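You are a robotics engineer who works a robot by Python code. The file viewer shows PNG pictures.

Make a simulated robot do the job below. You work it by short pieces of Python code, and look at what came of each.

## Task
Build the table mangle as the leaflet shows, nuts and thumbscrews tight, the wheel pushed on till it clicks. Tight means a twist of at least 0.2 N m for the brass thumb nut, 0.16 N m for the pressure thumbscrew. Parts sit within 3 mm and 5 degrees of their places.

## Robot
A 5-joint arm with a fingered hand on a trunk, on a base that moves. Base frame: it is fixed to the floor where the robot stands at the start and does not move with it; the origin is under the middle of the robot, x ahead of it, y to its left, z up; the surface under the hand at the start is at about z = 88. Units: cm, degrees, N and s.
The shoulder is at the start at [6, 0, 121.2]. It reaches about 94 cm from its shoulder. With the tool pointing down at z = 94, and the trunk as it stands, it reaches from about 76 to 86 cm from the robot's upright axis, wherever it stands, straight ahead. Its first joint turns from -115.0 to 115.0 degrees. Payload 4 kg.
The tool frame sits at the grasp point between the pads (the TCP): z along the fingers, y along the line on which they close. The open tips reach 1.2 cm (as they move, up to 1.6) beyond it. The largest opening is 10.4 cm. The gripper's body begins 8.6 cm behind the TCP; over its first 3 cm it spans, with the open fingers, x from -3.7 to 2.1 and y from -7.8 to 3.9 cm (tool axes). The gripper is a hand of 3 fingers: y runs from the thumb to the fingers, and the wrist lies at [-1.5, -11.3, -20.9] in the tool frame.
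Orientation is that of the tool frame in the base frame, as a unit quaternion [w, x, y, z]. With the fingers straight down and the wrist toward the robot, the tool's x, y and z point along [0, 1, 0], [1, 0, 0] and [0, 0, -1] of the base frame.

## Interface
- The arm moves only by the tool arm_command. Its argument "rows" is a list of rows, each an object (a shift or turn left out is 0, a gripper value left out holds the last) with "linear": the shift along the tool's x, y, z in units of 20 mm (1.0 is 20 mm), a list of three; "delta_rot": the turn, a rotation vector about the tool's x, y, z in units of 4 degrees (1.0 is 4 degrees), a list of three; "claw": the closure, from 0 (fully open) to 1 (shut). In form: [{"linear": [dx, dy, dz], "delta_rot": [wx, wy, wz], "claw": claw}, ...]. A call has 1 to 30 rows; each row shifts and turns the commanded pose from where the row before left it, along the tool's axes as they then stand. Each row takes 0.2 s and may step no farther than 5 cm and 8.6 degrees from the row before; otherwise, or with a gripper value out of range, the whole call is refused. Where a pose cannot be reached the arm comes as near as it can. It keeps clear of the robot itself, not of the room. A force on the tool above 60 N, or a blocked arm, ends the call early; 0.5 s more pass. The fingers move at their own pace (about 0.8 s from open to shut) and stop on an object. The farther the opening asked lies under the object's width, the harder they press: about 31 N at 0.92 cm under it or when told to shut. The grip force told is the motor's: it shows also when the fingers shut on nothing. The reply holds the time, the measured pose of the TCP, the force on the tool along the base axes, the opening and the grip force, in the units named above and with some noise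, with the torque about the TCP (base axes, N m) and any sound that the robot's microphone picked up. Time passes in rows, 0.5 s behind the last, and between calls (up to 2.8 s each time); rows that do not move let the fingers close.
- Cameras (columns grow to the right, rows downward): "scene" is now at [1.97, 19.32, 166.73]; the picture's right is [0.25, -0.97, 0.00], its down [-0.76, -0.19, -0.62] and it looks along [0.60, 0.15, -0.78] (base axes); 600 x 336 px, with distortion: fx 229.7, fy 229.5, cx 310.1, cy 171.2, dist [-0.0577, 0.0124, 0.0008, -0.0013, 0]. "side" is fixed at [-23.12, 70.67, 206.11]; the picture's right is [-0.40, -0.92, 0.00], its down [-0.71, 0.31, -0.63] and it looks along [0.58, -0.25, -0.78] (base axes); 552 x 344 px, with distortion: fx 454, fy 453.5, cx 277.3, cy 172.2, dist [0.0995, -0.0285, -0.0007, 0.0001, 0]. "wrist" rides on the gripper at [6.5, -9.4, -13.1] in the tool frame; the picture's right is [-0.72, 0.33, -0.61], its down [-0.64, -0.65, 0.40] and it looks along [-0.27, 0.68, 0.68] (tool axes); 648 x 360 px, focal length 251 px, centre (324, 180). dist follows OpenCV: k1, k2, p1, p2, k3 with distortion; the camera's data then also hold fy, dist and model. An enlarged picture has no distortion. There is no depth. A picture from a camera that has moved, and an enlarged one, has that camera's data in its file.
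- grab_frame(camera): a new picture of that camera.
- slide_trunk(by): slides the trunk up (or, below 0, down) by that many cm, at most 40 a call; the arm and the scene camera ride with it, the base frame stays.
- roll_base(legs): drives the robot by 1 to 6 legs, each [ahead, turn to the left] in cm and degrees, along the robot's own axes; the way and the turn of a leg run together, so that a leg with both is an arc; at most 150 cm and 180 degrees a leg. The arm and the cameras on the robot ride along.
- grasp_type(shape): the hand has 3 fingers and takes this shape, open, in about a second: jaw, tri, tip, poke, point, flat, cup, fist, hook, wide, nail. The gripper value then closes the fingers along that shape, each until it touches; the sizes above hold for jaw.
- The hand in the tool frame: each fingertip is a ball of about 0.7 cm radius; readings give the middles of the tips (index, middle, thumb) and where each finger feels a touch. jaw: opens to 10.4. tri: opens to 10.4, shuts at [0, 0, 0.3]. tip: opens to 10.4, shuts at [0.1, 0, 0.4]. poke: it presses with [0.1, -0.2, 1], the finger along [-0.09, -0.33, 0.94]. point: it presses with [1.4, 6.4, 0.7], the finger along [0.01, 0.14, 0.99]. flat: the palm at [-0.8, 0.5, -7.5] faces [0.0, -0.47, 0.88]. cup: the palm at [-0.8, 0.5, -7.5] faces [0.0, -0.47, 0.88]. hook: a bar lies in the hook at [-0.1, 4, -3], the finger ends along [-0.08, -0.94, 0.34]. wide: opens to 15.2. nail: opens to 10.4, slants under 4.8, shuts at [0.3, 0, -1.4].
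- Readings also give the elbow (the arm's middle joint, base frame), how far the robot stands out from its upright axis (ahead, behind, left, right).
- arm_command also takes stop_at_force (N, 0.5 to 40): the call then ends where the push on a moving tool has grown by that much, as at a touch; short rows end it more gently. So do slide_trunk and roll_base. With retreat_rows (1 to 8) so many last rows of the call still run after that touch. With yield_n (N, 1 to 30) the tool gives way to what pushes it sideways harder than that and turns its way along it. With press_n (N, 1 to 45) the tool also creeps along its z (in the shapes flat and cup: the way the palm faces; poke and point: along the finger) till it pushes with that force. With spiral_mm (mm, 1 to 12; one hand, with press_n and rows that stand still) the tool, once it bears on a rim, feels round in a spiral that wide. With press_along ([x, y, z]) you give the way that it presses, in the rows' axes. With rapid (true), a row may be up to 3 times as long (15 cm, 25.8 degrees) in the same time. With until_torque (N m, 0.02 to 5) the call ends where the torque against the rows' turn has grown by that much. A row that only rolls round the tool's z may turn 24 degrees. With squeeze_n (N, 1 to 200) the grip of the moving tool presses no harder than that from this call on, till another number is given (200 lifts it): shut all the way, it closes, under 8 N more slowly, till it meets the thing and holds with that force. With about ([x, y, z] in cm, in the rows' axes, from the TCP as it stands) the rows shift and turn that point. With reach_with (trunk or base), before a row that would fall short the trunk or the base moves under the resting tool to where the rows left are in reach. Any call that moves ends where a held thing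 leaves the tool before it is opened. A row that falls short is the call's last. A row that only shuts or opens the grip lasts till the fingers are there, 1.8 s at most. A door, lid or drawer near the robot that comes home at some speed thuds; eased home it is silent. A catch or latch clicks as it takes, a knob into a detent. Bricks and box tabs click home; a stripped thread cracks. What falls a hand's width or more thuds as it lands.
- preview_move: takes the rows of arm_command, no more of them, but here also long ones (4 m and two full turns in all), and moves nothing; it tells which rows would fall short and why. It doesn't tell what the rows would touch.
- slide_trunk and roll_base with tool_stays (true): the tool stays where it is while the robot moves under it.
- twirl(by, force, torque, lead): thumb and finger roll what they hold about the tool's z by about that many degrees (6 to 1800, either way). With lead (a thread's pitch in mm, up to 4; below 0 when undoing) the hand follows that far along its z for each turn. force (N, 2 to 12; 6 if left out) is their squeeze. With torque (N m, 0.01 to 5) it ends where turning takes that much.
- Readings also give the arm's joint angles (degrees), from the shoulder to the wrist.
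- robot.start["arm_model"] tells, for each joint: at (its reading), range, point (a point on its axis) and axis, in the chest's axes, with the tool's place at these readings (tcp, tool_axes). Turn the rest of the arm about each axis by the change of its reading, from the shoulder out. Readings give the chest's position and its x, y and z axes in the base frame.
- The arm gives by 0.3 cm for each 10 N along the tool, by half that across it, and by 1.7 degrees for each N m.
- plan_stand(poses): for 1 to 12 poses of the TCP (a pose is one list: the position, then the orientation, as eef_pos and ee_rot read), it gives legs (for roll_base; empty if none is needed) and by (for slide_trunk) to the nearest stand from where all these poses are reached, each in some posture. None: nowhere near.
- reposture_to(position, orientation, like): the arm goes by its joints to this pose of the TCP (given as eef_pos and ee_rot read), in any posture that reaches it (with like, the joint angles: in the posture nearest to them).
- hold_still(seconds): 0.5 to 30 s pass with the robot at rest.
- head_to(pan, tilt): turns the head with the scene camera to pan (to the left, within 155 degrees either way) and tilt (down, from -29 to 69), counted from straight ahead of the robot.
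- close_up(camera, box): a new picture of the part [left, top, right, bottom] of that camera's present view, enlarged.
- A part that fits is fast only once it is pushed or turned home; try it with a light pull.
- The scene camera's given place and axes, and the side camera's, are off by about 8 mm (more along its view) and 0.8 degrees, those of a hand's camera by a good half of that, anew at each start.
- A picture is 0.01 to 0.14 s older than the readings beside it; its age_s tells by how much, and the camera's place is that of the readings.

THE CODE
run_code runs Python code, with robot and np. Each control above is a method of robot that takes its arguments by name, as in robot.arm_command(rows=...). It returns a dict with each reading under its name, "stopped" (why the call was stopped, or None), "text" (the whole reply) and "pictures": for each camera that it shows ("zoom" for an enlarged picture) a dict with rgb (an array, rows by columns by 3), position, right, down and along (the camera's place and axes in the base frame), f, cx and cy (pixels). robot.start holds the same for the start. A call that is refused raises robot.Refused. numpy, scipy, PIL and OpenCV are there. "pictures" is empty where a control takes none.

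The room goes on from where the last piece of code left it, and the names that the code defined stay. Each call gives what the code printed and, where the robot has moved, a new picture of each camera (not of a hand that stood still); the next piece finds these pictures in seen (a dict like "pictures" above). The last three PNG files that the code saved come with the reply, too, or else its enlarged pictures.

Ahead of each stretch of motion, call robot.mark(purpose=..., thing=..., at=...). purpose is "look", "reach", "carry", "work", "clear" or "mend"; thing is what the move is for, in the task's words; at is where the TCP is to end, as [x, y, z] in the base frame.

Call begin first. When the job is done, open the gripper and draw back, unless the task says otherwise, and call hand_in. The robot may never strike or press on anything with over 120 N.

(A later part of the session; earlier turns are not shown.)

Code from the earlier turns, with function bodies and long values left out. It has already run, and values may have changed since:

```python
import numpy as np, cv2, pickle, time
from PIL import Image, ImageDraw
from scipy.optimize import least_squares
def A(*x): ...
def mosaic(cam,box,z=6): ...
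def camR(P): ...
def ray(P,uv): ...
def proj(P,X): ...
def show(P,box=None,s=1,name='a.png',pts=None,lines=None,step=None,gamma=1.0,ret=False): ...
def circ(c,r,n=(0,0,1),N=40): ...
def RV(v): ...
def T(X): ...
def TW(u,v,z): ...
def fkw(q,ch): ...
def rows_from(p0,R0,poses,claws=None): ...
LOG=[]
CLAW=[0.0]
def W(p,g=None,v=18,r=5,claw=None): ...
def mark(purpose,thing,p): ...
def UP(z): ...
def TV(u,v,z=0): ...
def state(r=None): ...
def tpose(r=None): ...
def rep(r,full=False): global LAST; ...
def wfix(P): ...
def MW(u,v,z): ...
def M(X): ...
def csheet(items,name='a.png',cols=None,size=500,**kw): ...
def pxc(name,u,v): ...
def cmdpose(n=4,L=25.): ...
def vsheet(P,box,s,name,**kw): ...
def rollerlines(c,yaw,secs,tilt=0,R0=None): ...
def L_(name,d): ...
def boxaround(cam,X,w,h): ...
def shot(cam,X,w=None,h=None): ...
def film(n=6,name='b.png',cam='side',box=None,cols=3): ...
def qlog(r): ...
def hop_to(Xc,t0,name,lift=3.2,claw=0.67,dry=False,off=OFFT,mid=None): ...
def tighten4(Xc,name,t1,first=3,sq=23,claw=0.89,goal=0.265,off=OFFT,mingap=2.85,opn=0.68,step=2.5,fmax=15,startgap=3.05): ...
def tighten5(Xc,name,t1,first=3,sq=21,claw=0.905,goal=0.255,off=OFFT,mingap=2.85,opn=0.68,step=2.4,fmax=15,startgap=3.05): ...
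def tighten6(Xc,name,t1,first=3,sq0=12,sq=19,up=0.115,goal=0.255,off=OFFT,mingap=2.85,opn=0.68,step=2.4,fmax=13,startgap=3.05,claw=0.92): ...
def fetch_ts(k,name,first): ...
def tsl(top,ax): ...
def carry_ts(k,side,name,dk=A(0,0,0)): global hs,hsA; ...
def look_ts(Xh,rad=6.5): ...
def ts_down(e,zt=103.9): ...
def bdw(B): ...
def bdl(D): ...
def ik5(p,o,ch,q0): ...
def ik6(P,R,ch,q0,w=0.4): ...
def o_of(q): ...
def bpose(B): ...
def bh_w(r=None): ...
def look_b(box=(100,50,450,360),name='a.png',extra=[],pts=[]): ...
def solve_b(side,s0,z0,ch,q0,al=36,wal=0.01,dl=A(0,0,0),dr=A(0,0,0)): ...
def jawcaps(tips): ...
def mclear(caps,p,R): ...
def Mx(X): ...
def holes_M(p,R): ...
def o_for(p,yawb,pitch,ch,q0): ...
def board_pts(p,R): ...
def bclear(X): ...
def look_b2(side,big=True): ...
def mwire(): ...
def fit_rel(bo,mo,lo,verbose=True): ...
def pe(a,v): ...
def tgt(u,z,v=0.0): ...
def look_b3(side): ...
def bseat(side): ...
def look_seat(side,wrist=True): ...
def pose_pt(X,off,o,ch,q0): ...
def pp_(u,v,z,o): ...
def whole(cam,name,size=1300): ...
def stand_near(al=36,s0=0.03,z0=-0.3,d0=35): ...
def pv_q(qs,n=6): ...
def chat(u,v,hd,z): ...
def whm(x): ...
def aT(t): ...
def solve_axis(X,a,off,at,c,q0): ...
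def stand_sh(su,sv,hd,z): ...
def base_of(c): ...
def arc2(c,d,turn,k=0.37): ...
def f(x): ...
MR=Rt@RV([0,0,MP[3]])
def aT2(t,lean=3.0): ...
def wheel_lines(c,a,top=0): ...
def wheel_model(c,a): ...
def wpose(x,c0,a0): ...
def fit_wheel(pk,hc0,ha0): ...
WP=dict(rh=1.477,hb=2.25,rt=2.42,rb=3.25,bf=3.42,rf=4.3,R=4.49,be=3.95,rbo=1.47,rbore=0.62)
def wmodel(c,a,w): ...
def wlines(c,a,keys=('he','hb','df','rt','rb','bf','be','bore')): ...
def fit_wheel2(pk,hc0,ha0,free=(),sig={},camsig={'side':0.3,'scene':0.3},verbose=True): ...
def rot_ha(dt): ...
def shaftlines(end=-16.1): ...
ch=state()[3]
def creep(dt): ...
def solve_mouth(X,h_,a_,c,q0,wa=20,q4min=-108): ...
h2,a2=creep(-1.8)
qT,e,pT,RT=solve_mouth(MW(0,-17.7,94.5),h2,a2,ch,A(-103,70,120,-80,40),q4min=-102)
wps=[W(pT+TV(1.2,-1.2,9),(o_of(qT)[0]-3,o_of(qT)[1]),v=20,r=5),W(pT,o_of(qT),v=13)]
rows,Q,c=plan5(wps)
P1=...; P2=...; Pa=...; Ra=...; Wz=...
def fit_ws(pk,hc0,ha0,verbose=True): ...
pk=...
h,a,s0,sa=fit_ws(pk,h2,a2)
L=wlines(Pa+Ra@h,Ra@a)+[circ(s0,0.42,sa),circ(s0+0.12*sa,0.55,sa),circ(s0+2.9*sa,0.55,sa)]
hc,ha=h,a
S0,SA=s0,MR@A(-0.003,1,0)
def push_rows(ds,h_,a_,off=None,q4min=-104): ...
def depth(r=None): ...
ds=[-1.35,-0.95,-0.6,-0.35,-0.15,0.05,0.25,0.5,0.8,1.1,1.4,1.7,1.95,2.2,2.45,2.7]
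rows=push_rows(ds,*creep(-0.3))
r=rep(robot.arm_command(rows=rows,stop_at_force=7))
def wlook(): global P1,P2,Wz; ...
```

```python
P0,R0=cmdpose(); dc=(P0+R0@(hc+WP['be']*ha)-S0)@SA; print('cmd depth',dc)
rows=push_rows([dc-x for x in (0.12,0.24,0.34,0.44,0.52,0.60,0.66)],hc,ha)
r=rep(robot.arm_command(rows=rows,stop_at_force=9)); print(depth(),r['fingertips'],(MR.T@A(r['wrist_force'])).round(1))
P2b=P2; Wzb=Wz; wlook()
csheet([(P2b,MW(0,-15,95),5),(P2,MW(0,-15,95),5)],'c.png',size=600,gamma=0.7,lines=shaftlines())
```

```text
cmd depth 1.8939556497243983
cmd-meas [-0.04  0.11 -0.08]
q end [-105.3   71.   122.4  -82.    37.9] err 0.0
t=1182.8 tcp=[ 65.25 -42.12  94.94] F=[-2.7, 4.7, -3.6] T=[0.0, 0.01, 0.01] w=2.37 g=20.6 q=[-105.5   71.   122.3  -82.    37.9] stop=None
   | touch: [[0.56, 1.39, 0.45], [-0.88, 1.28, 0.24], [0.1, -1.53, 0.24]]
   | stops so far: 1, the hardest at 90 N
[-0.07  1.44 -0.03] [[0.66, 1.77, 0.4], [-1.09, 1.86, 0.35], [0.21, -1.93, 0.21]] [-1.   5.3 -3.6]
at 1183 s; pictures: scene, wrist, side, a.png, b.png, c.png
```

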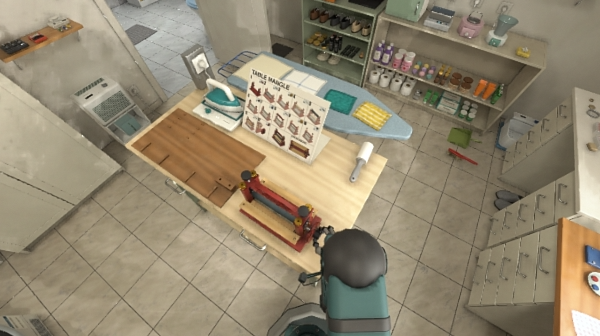

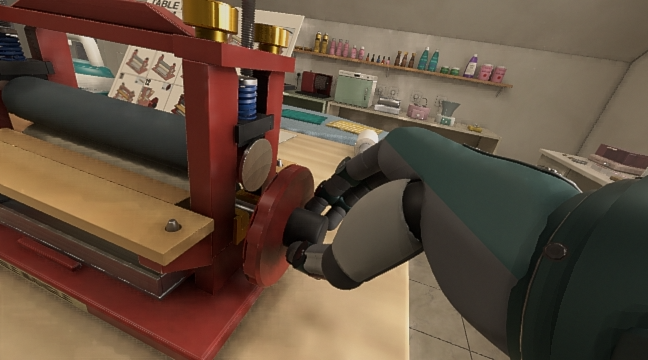

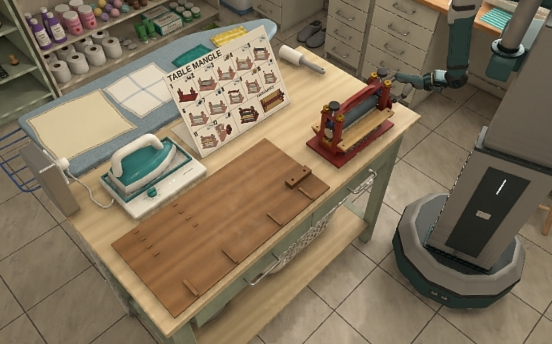

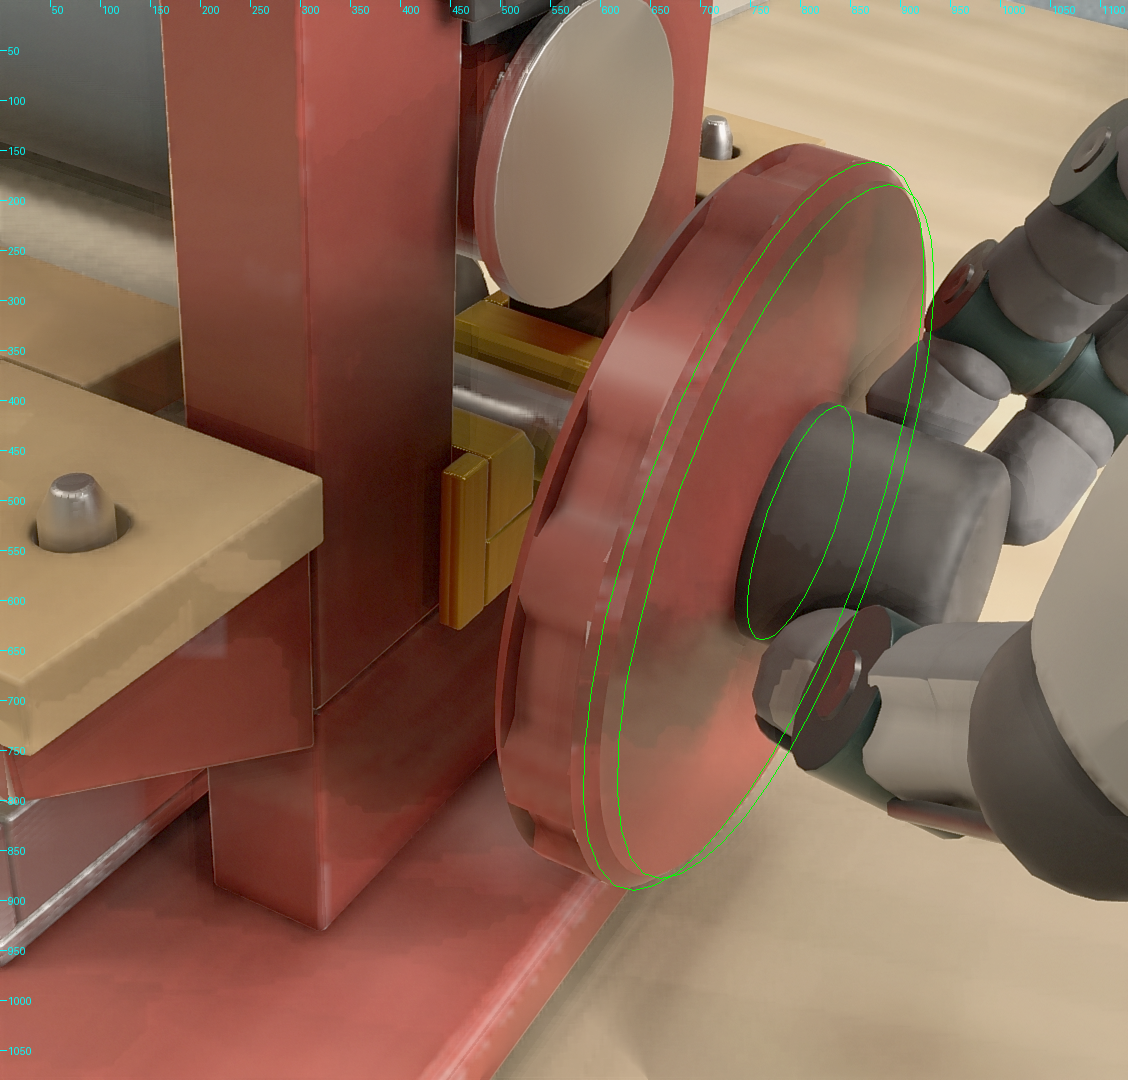

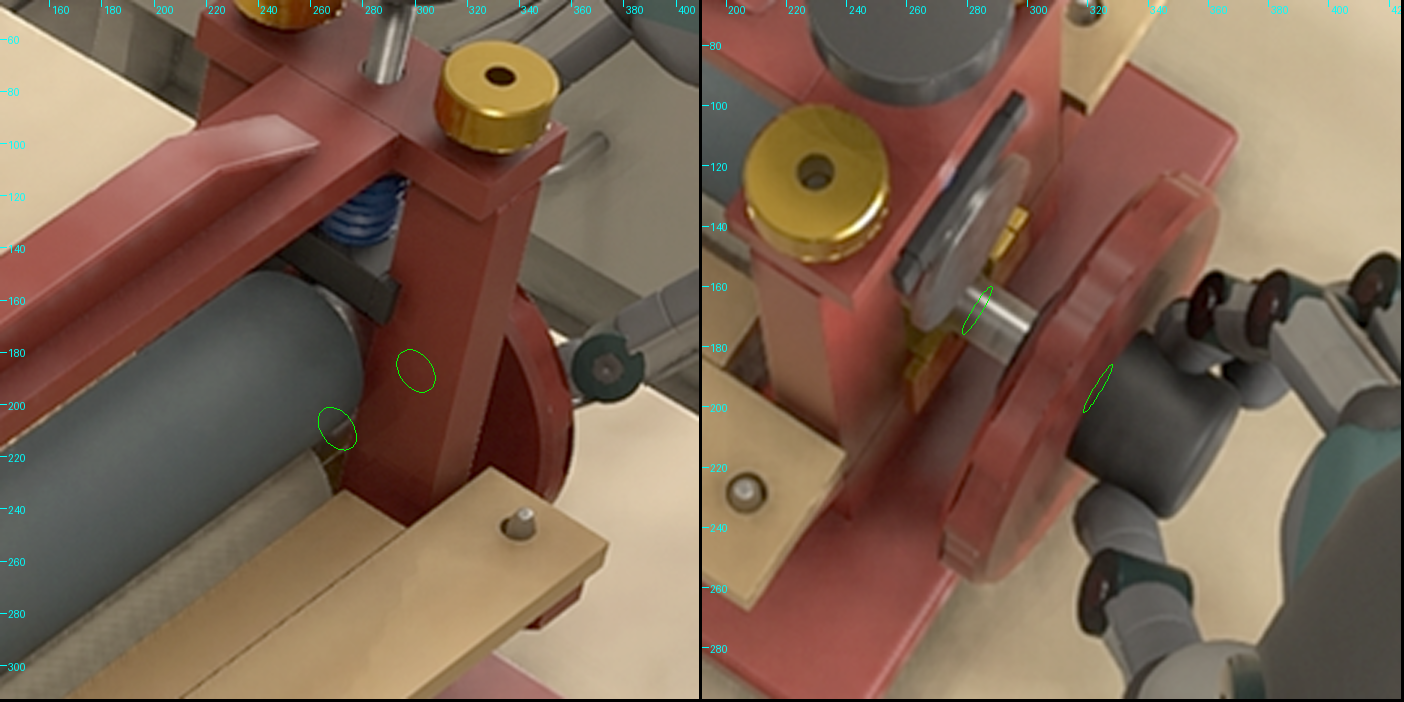

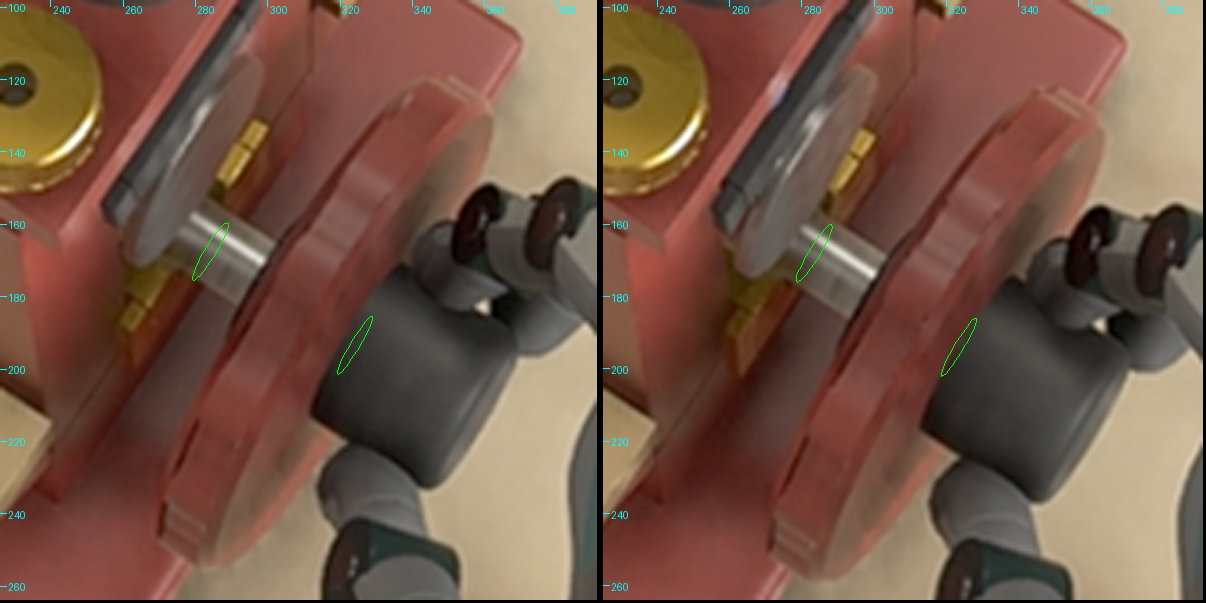

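```python
def endlines(du=0):
    ax=MR[:,1]
    return [circ(MW(0,-13.3+du,98.5),1.75,ax),A([MW(-4.02,-12.57,95.47),MW(-3.98,-12.57,104.69)]),A([MW(-1.67,-12.57,93),MW(-1.67,-12.57,104.69)]),A([MW(-4.02,-11.03,95.47),MW(-3.98,-11.03,104.69)])]
Wf=mosaic('wrist',[0.,0.,330.,300.],z=4); Wf['r']=LOG[-1]; wfix(Wf)
vsheet(Wf,None,1.0,'a.png',gamma=0.55,lines=endlines()+rollerlines(MW(0,0,98.5),0,[(10.3,2.0),(-10.3,2.0)],R0=MR)+rollerlines(MW(0,0,94.5),0,[(10.3,2.0),(-10.3,2.0)],R0=MR))
whole('side','b.png'); whole('scene','c.png');
```

```text
at 1183 s; pictures: a.png, b.png, c.png
```

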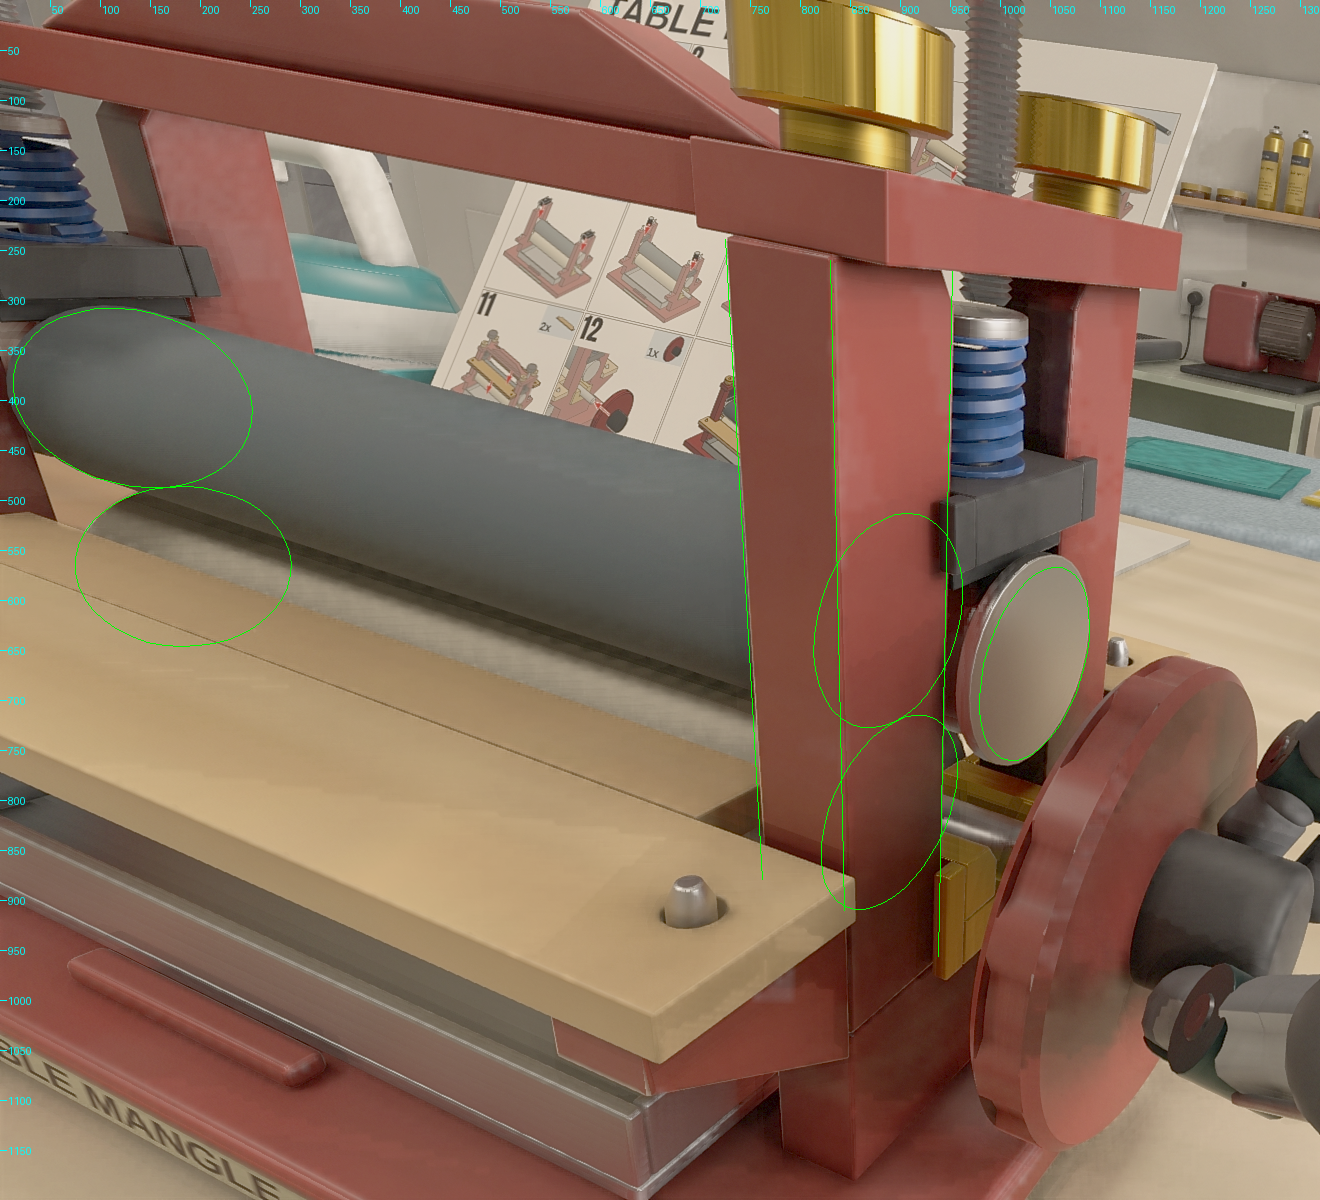

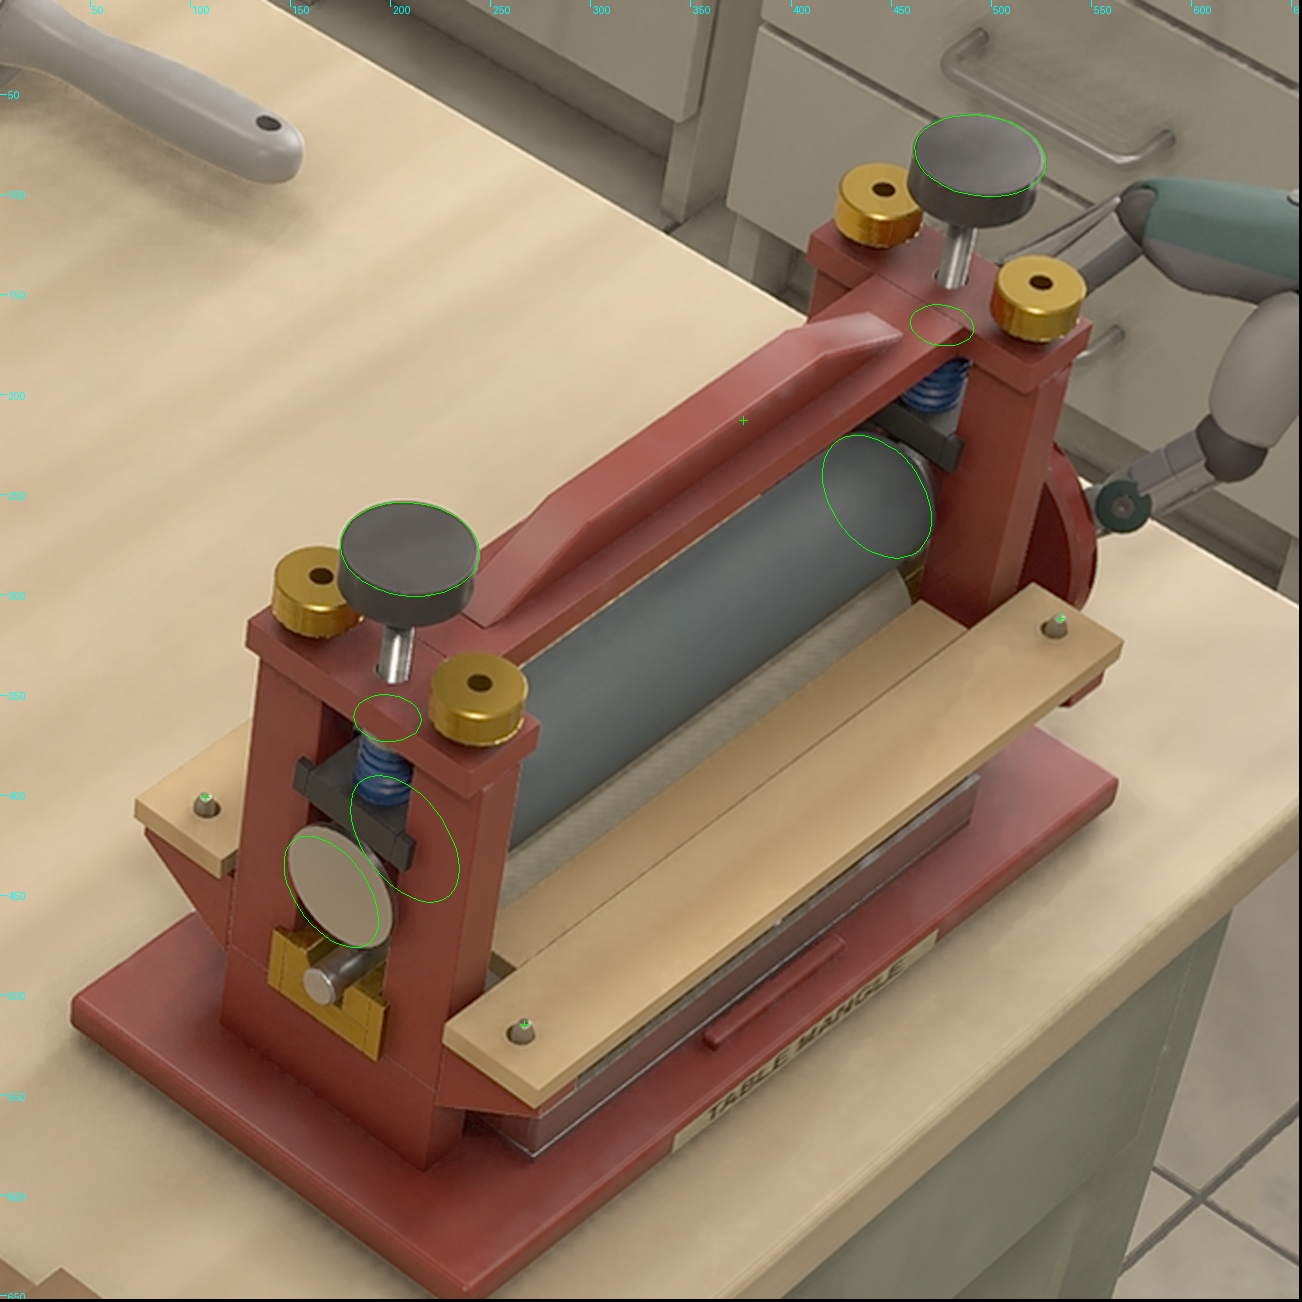

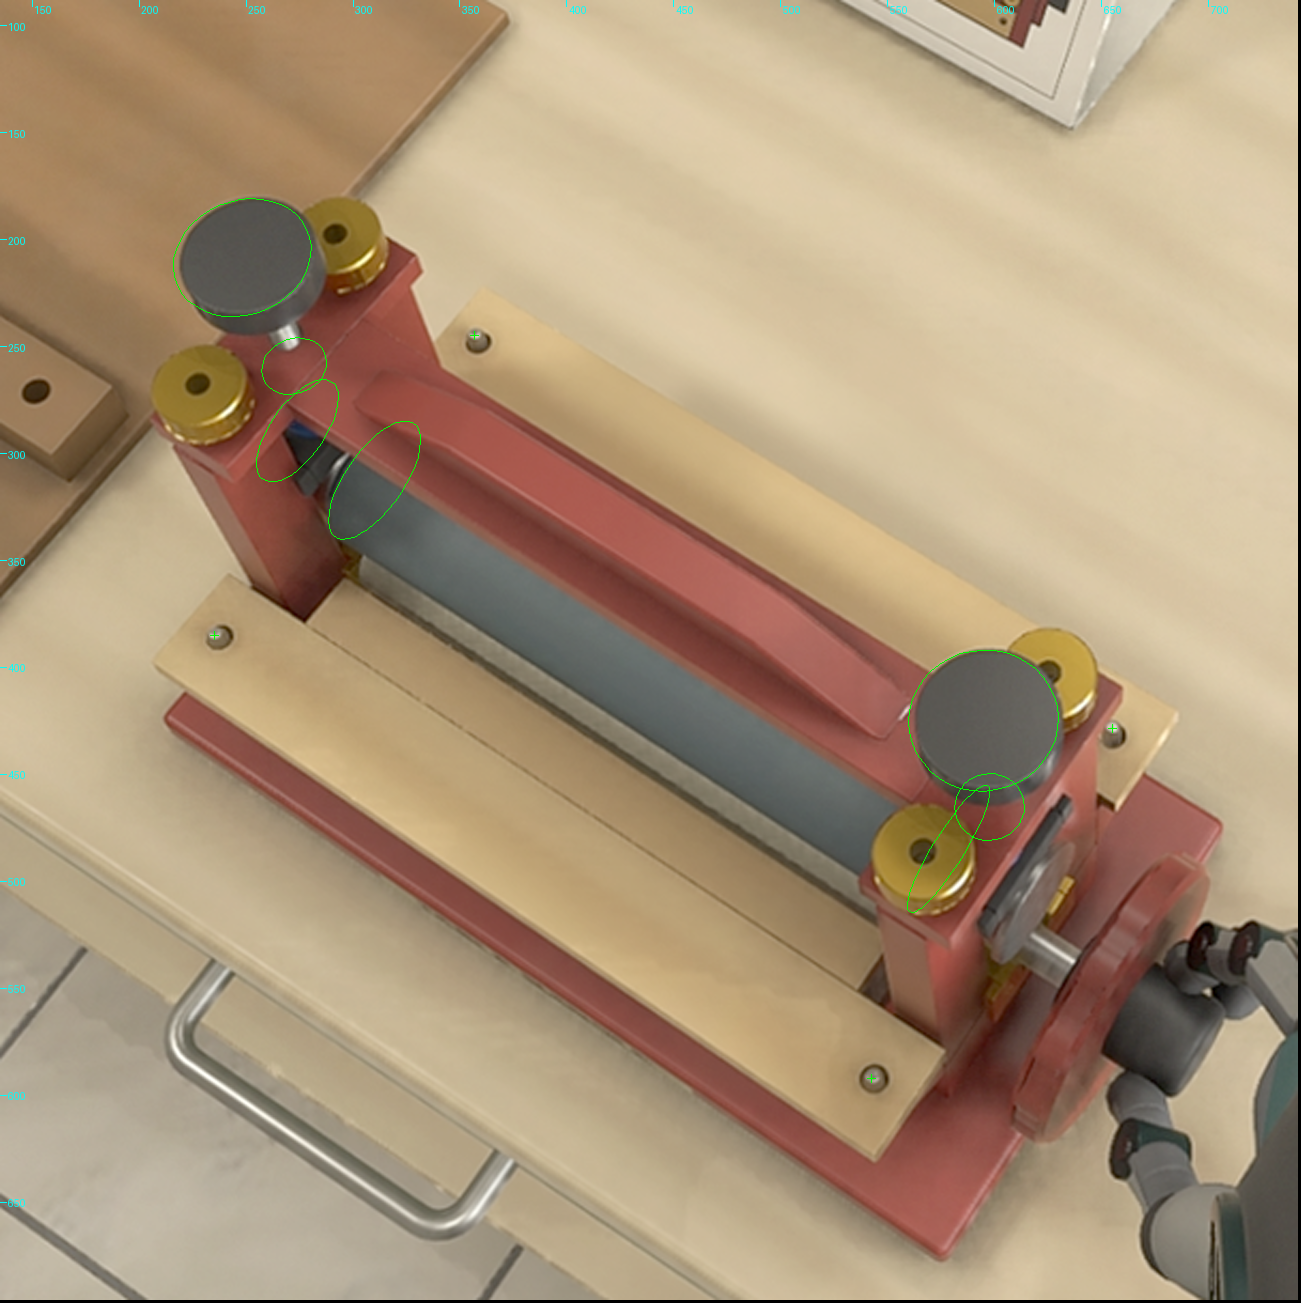

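```python
Pa,Ra,q,ch=state(); P0,R0=cmdpose(); o0=o_of(q)
pE=TW(62,-53,106)
mark('clear','the wheel',pE)
CLAW[0]=0.5
wps=[W(P0-SA*4.0+UP(0.3),o0,v=9,r=2.5),W(pE,o0,v=18,claw=0.25)]
rows,Q,c=plan5(wps)
rows=[{'claw':0.5}]+rows
print(len(rows),robot.preview_move(rows=rows)['text'].split('\n')[0],Q[-1].round(0))
r=rep(robot.arm_command(rows=rows)); CLAW[0]=0.25
print(film(6,name=None,box=boxaround('side',MW(0,0,99),90,90)))
whole('side','b.png'); whole('scene','c.png');
Wf=mosaic('wrist',[0.,40.,400.,360.],z=3); Wf['r']=LOG[-1]; wfix(Wf)
vsheet(Wf,None,1.0,'a.png',gamma=0.55,lines=endlines()+wlines(MW(0,-18.45,94.55),MR[:,1],('hb','df','rt')))
```

```text
Traceback (most recent call last):
  File "code311", line 6, in <module>
    rows,Q,c=plan5(wps)
             ~~~~~^^^^^
RuntimeError: unreachable [ 62. -53. 106.] q=[-95.35   52.492 148.17  -89.362  37.9  ] e=4.618527782440651e-14
at 1183 s; pictures: scene, wrist, side
```

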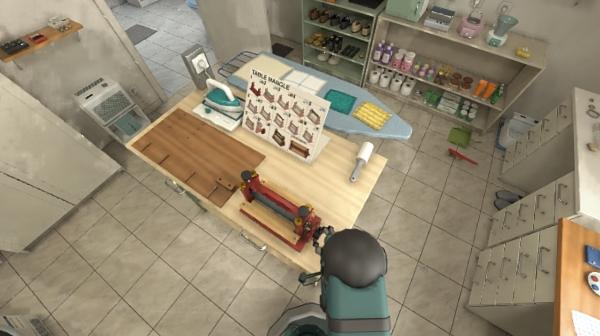

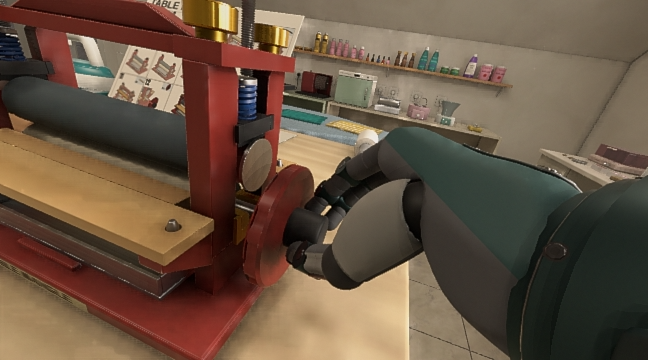

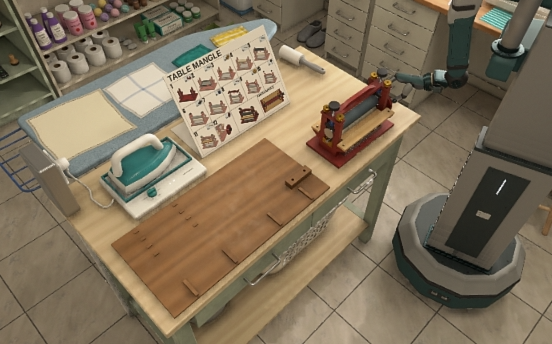

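```python
pE=TW(67,-57,103)
mark('clear','the wheel',pE)
CLAW[0]=0.5
wps=[W(P0-SA*4.0+UP(0.3),o0,v=9,r=2.5),W(pE,(o0[0]-4,o0[1]),v=18,claw=0.2)]
rows,Q,c=plan5(wps)
rows=[{'claw':0.5}]+rows
tx=robot.preview_move(rows=rows)['text'].split('\n')[0]; print(len(rows),tx,Q[-1].round(0))
assert tx.startswith('every row')
r=rep(robot.arm_command(rows=rows)); CLAW[0]=0.2
print(film(6,name=None,box=boxaround('side',MW(0,0,99),90,90)))
whole('side','b.png'); whole('scene','c.png');
Wf=mosaic('wrist',[0.,100.,330.,360.],z=4); Wf['r']=LOG[-1]; wfix(Wf)
vsheet(Wf,None,1.0,'a.png',gamma=0.55,lines=endlines()+wlines(MW(0,-18.45,94.55),MR[:,1],('hb','df','rt')))
```

```text
9 would fall short: row 8, 9 (row 8: the arm would meet the robot's body; short by 1.9 cm and 2.0 degrees; the last pose is in reach with the trunk moved by 5.0 cm; with reach_with the robot looks for a place from which the rows are in reach) [-88.  61. 140. -93.  38.]
Traceback (most recent call last):
  File "code312", line 8, in <module>
    assert tx.startswith('every row')
           ~~~~~~~~~~~~~^^^^^^^^^^^^^
AssertionError
at 1183 s; pictures: scene, wrist, side
```

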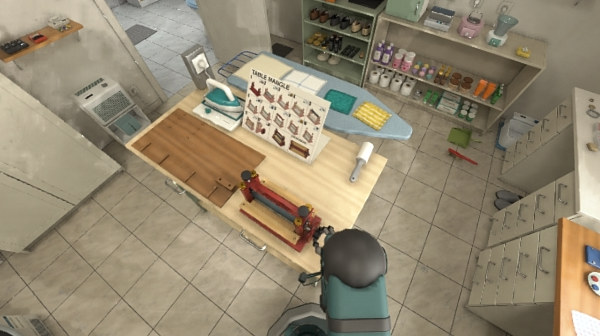

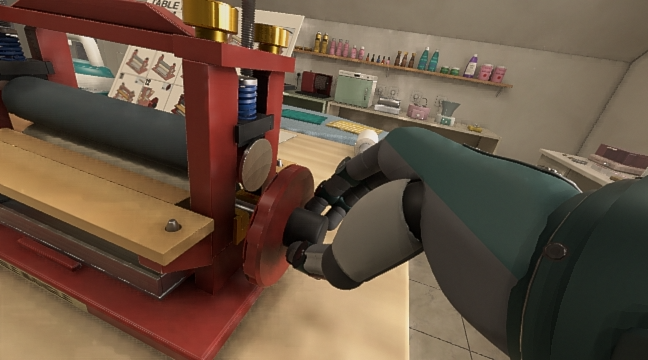

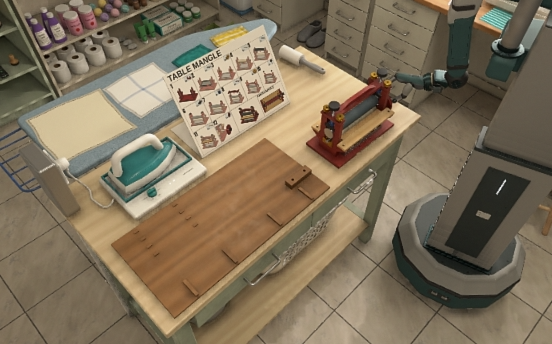

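```python
ok=False
for pe,do in [((69,-55,106),4),((70,-55,107),6),((71,-54,108),8),((72,-53,108),8)]:
    pE=TW(*pe); CLAW[0]=0.5
    wps=[W(P0-SA*4.0+UP(0.3),o0,v=9,r=2.5),W(pE,(o0[0]+do,o0[1]),v=18,claw=0.0)]
    rows,Q,c=plan5(wps); rows=[{'claw':0.5}]+rows
    tx=robot.preview_move(rows=rows)['text'].split('\n')[0]; print(pe,len(rows),tx[:90],Q[-1].round(0))
    if tx.startswith('every row'): ok=True; break
assert ok
mark('clear','the wheel',pE)
r=rep(robot.arm_command(rows=rows)); CLAW[0]=0.0
print(film(6,name=None,box=boxaround('side',MW(0,0,99),90,90)))
whole('side','b.png'); whole('scene','c.png');
Wf=mosaic('wrist',[0.,100.,330.,360.],z=4); Wf['r']=LOG[-1]; wfix(Wf)
vsheet(Wf,None,1.0,'a.png',gamma=0.55,lines=endlines()+wlines(MW(0,-18.45,94.55),MR[:,1],('hb','df','rt')))
```

```text
(69, -55, 106) 9 every row is in reach [-90.  47. 140. -72.  38.]
t=1186.3 tcp=[ 68.99 -54.9  105.93] F=[-0.3, 0.5, -0.4] T=[0.0, 0.0, -0.01] w=9.83 g=0.1 q=[-89.9  47.3 140.2 -72.1  37.8] stop=None
   | stops so far: 1, the hardest at 90 N
[0, 0, 0, 0, 0]
at 1186 s; pictures: scene, wrist, side, b.png, c.png, a.png
```

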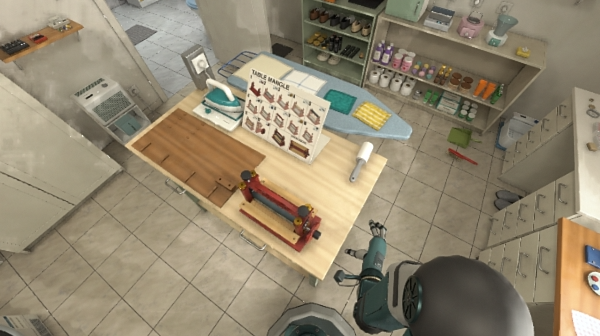

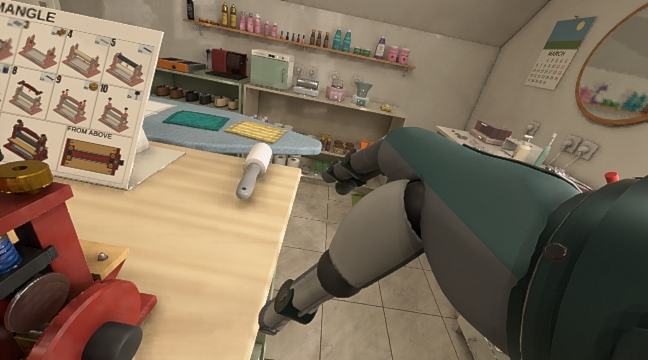

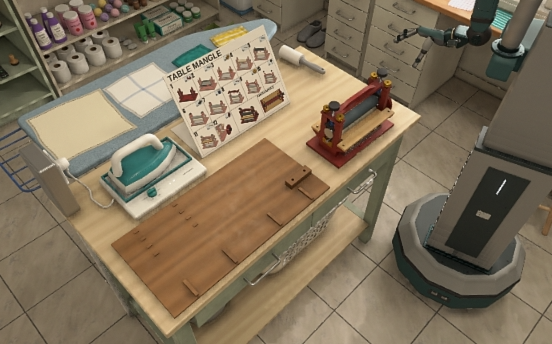

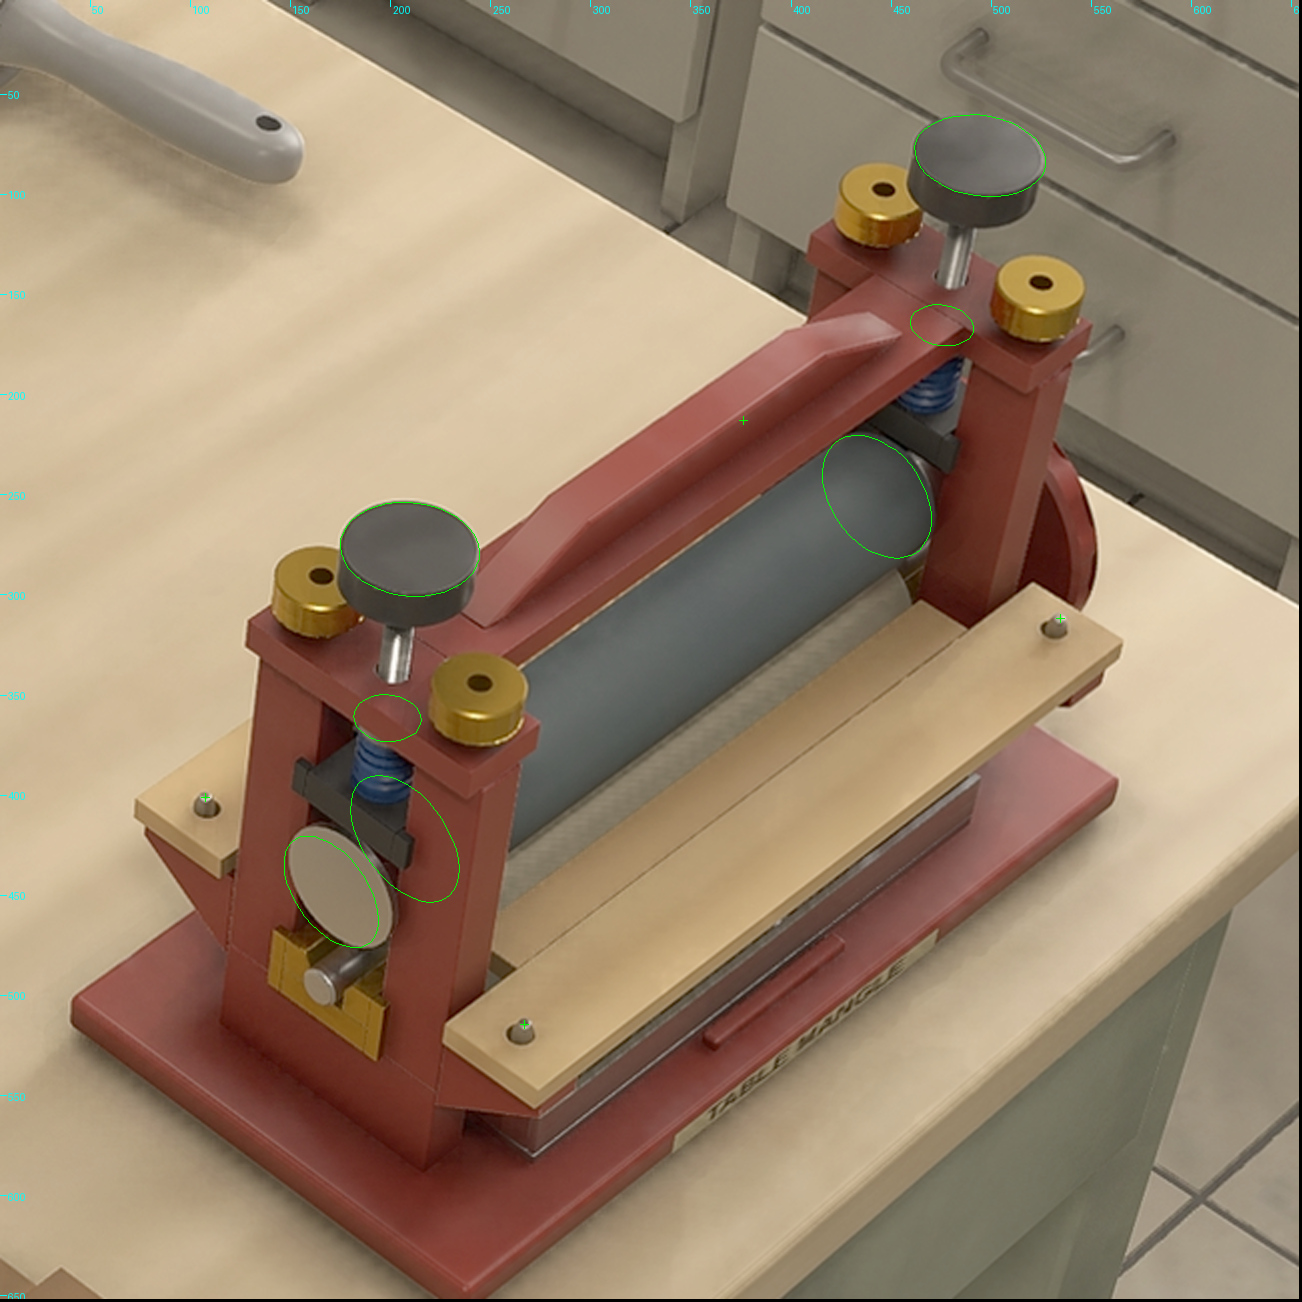

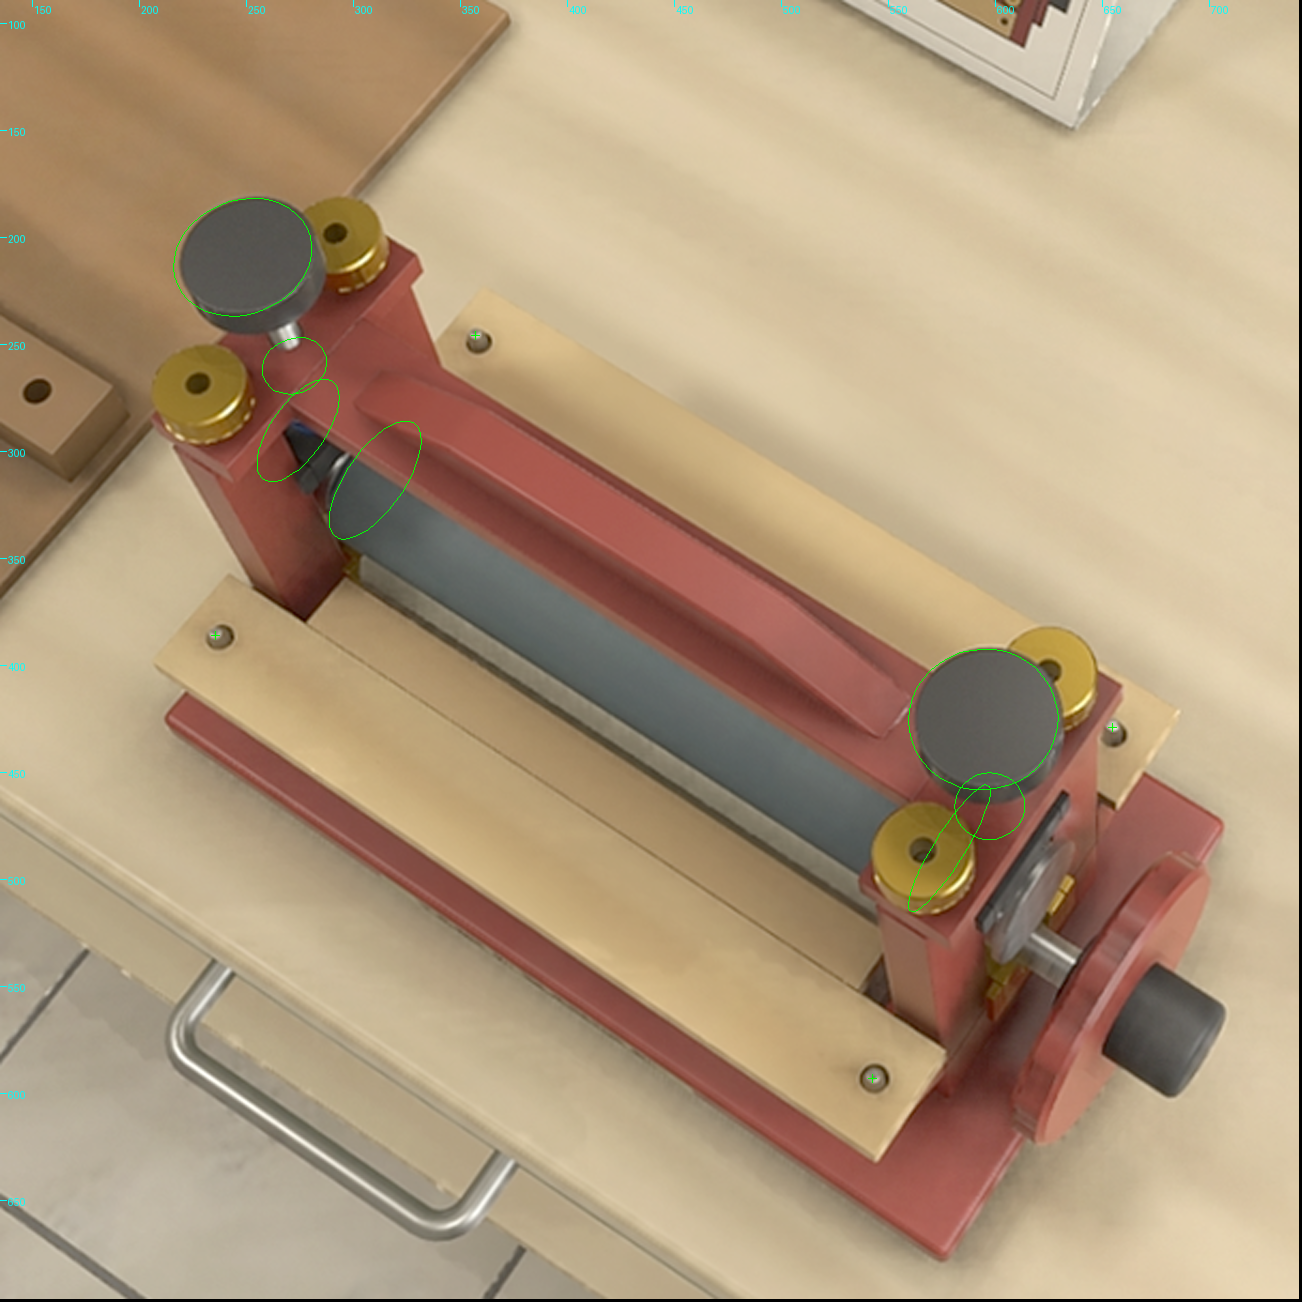

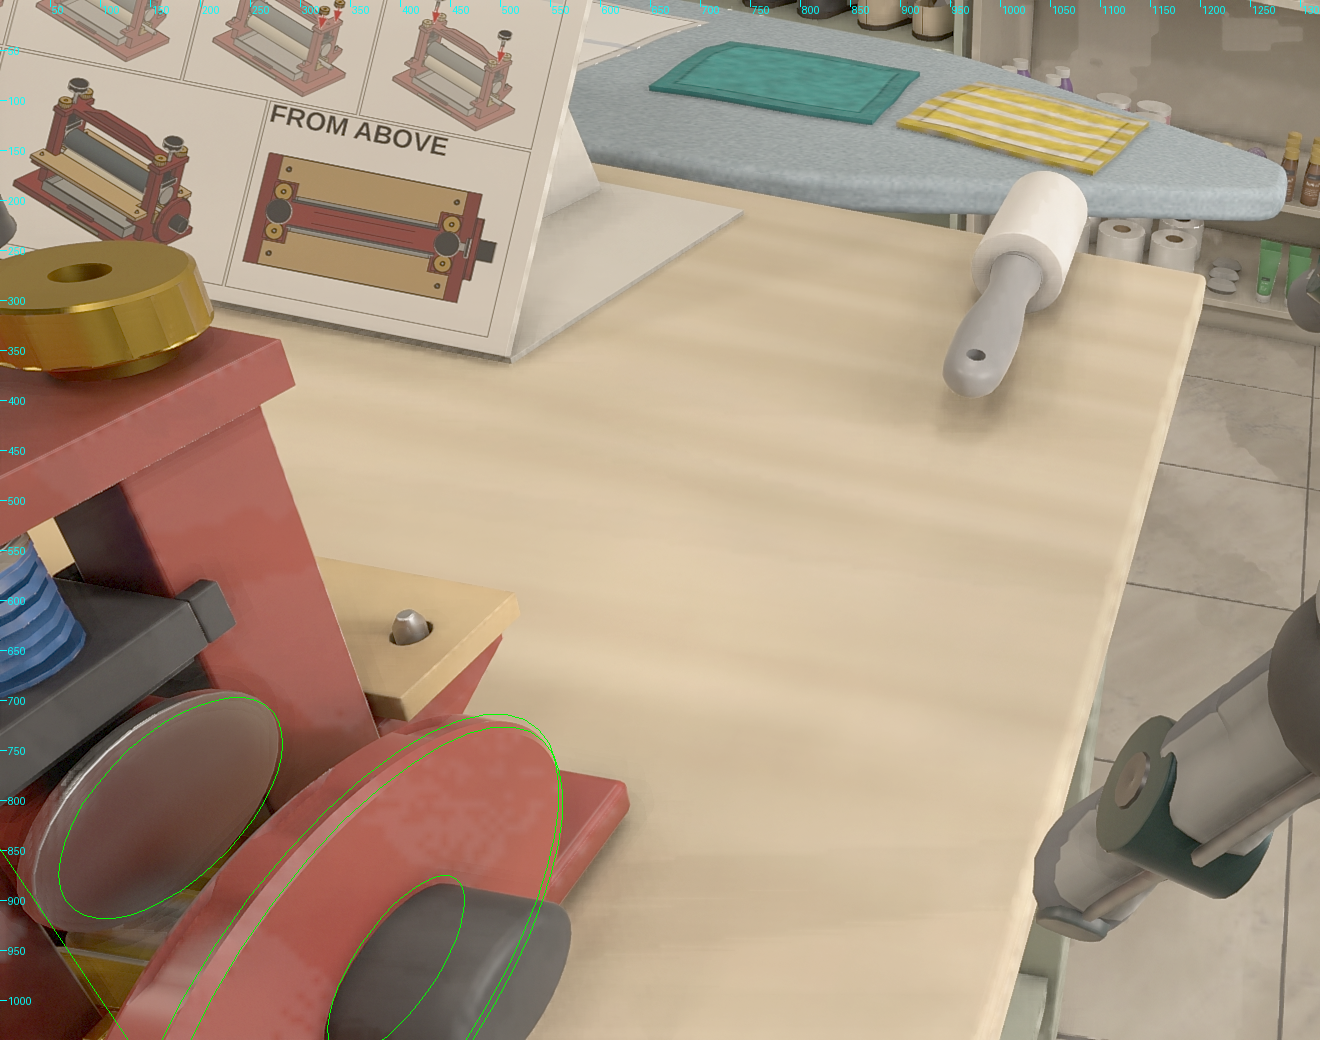

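```python
Lz=mosaic('wrist',[50.,125.,140.,185.],z=6); I=np.asarray(Lz['rgb']); print(I.shape)
Image.fromarray(I).resize((I.shape[1]*2,I.shape[0]*2),Image.LANCZOS).save('a.png')
Wd=mosaic('side',[0,0,552,344],z=2); show(Wd,name='b.png',gamma=0.75)
```

```text
(360, 649, 3)
at 1186 s; pictures: a.png, b.png
```

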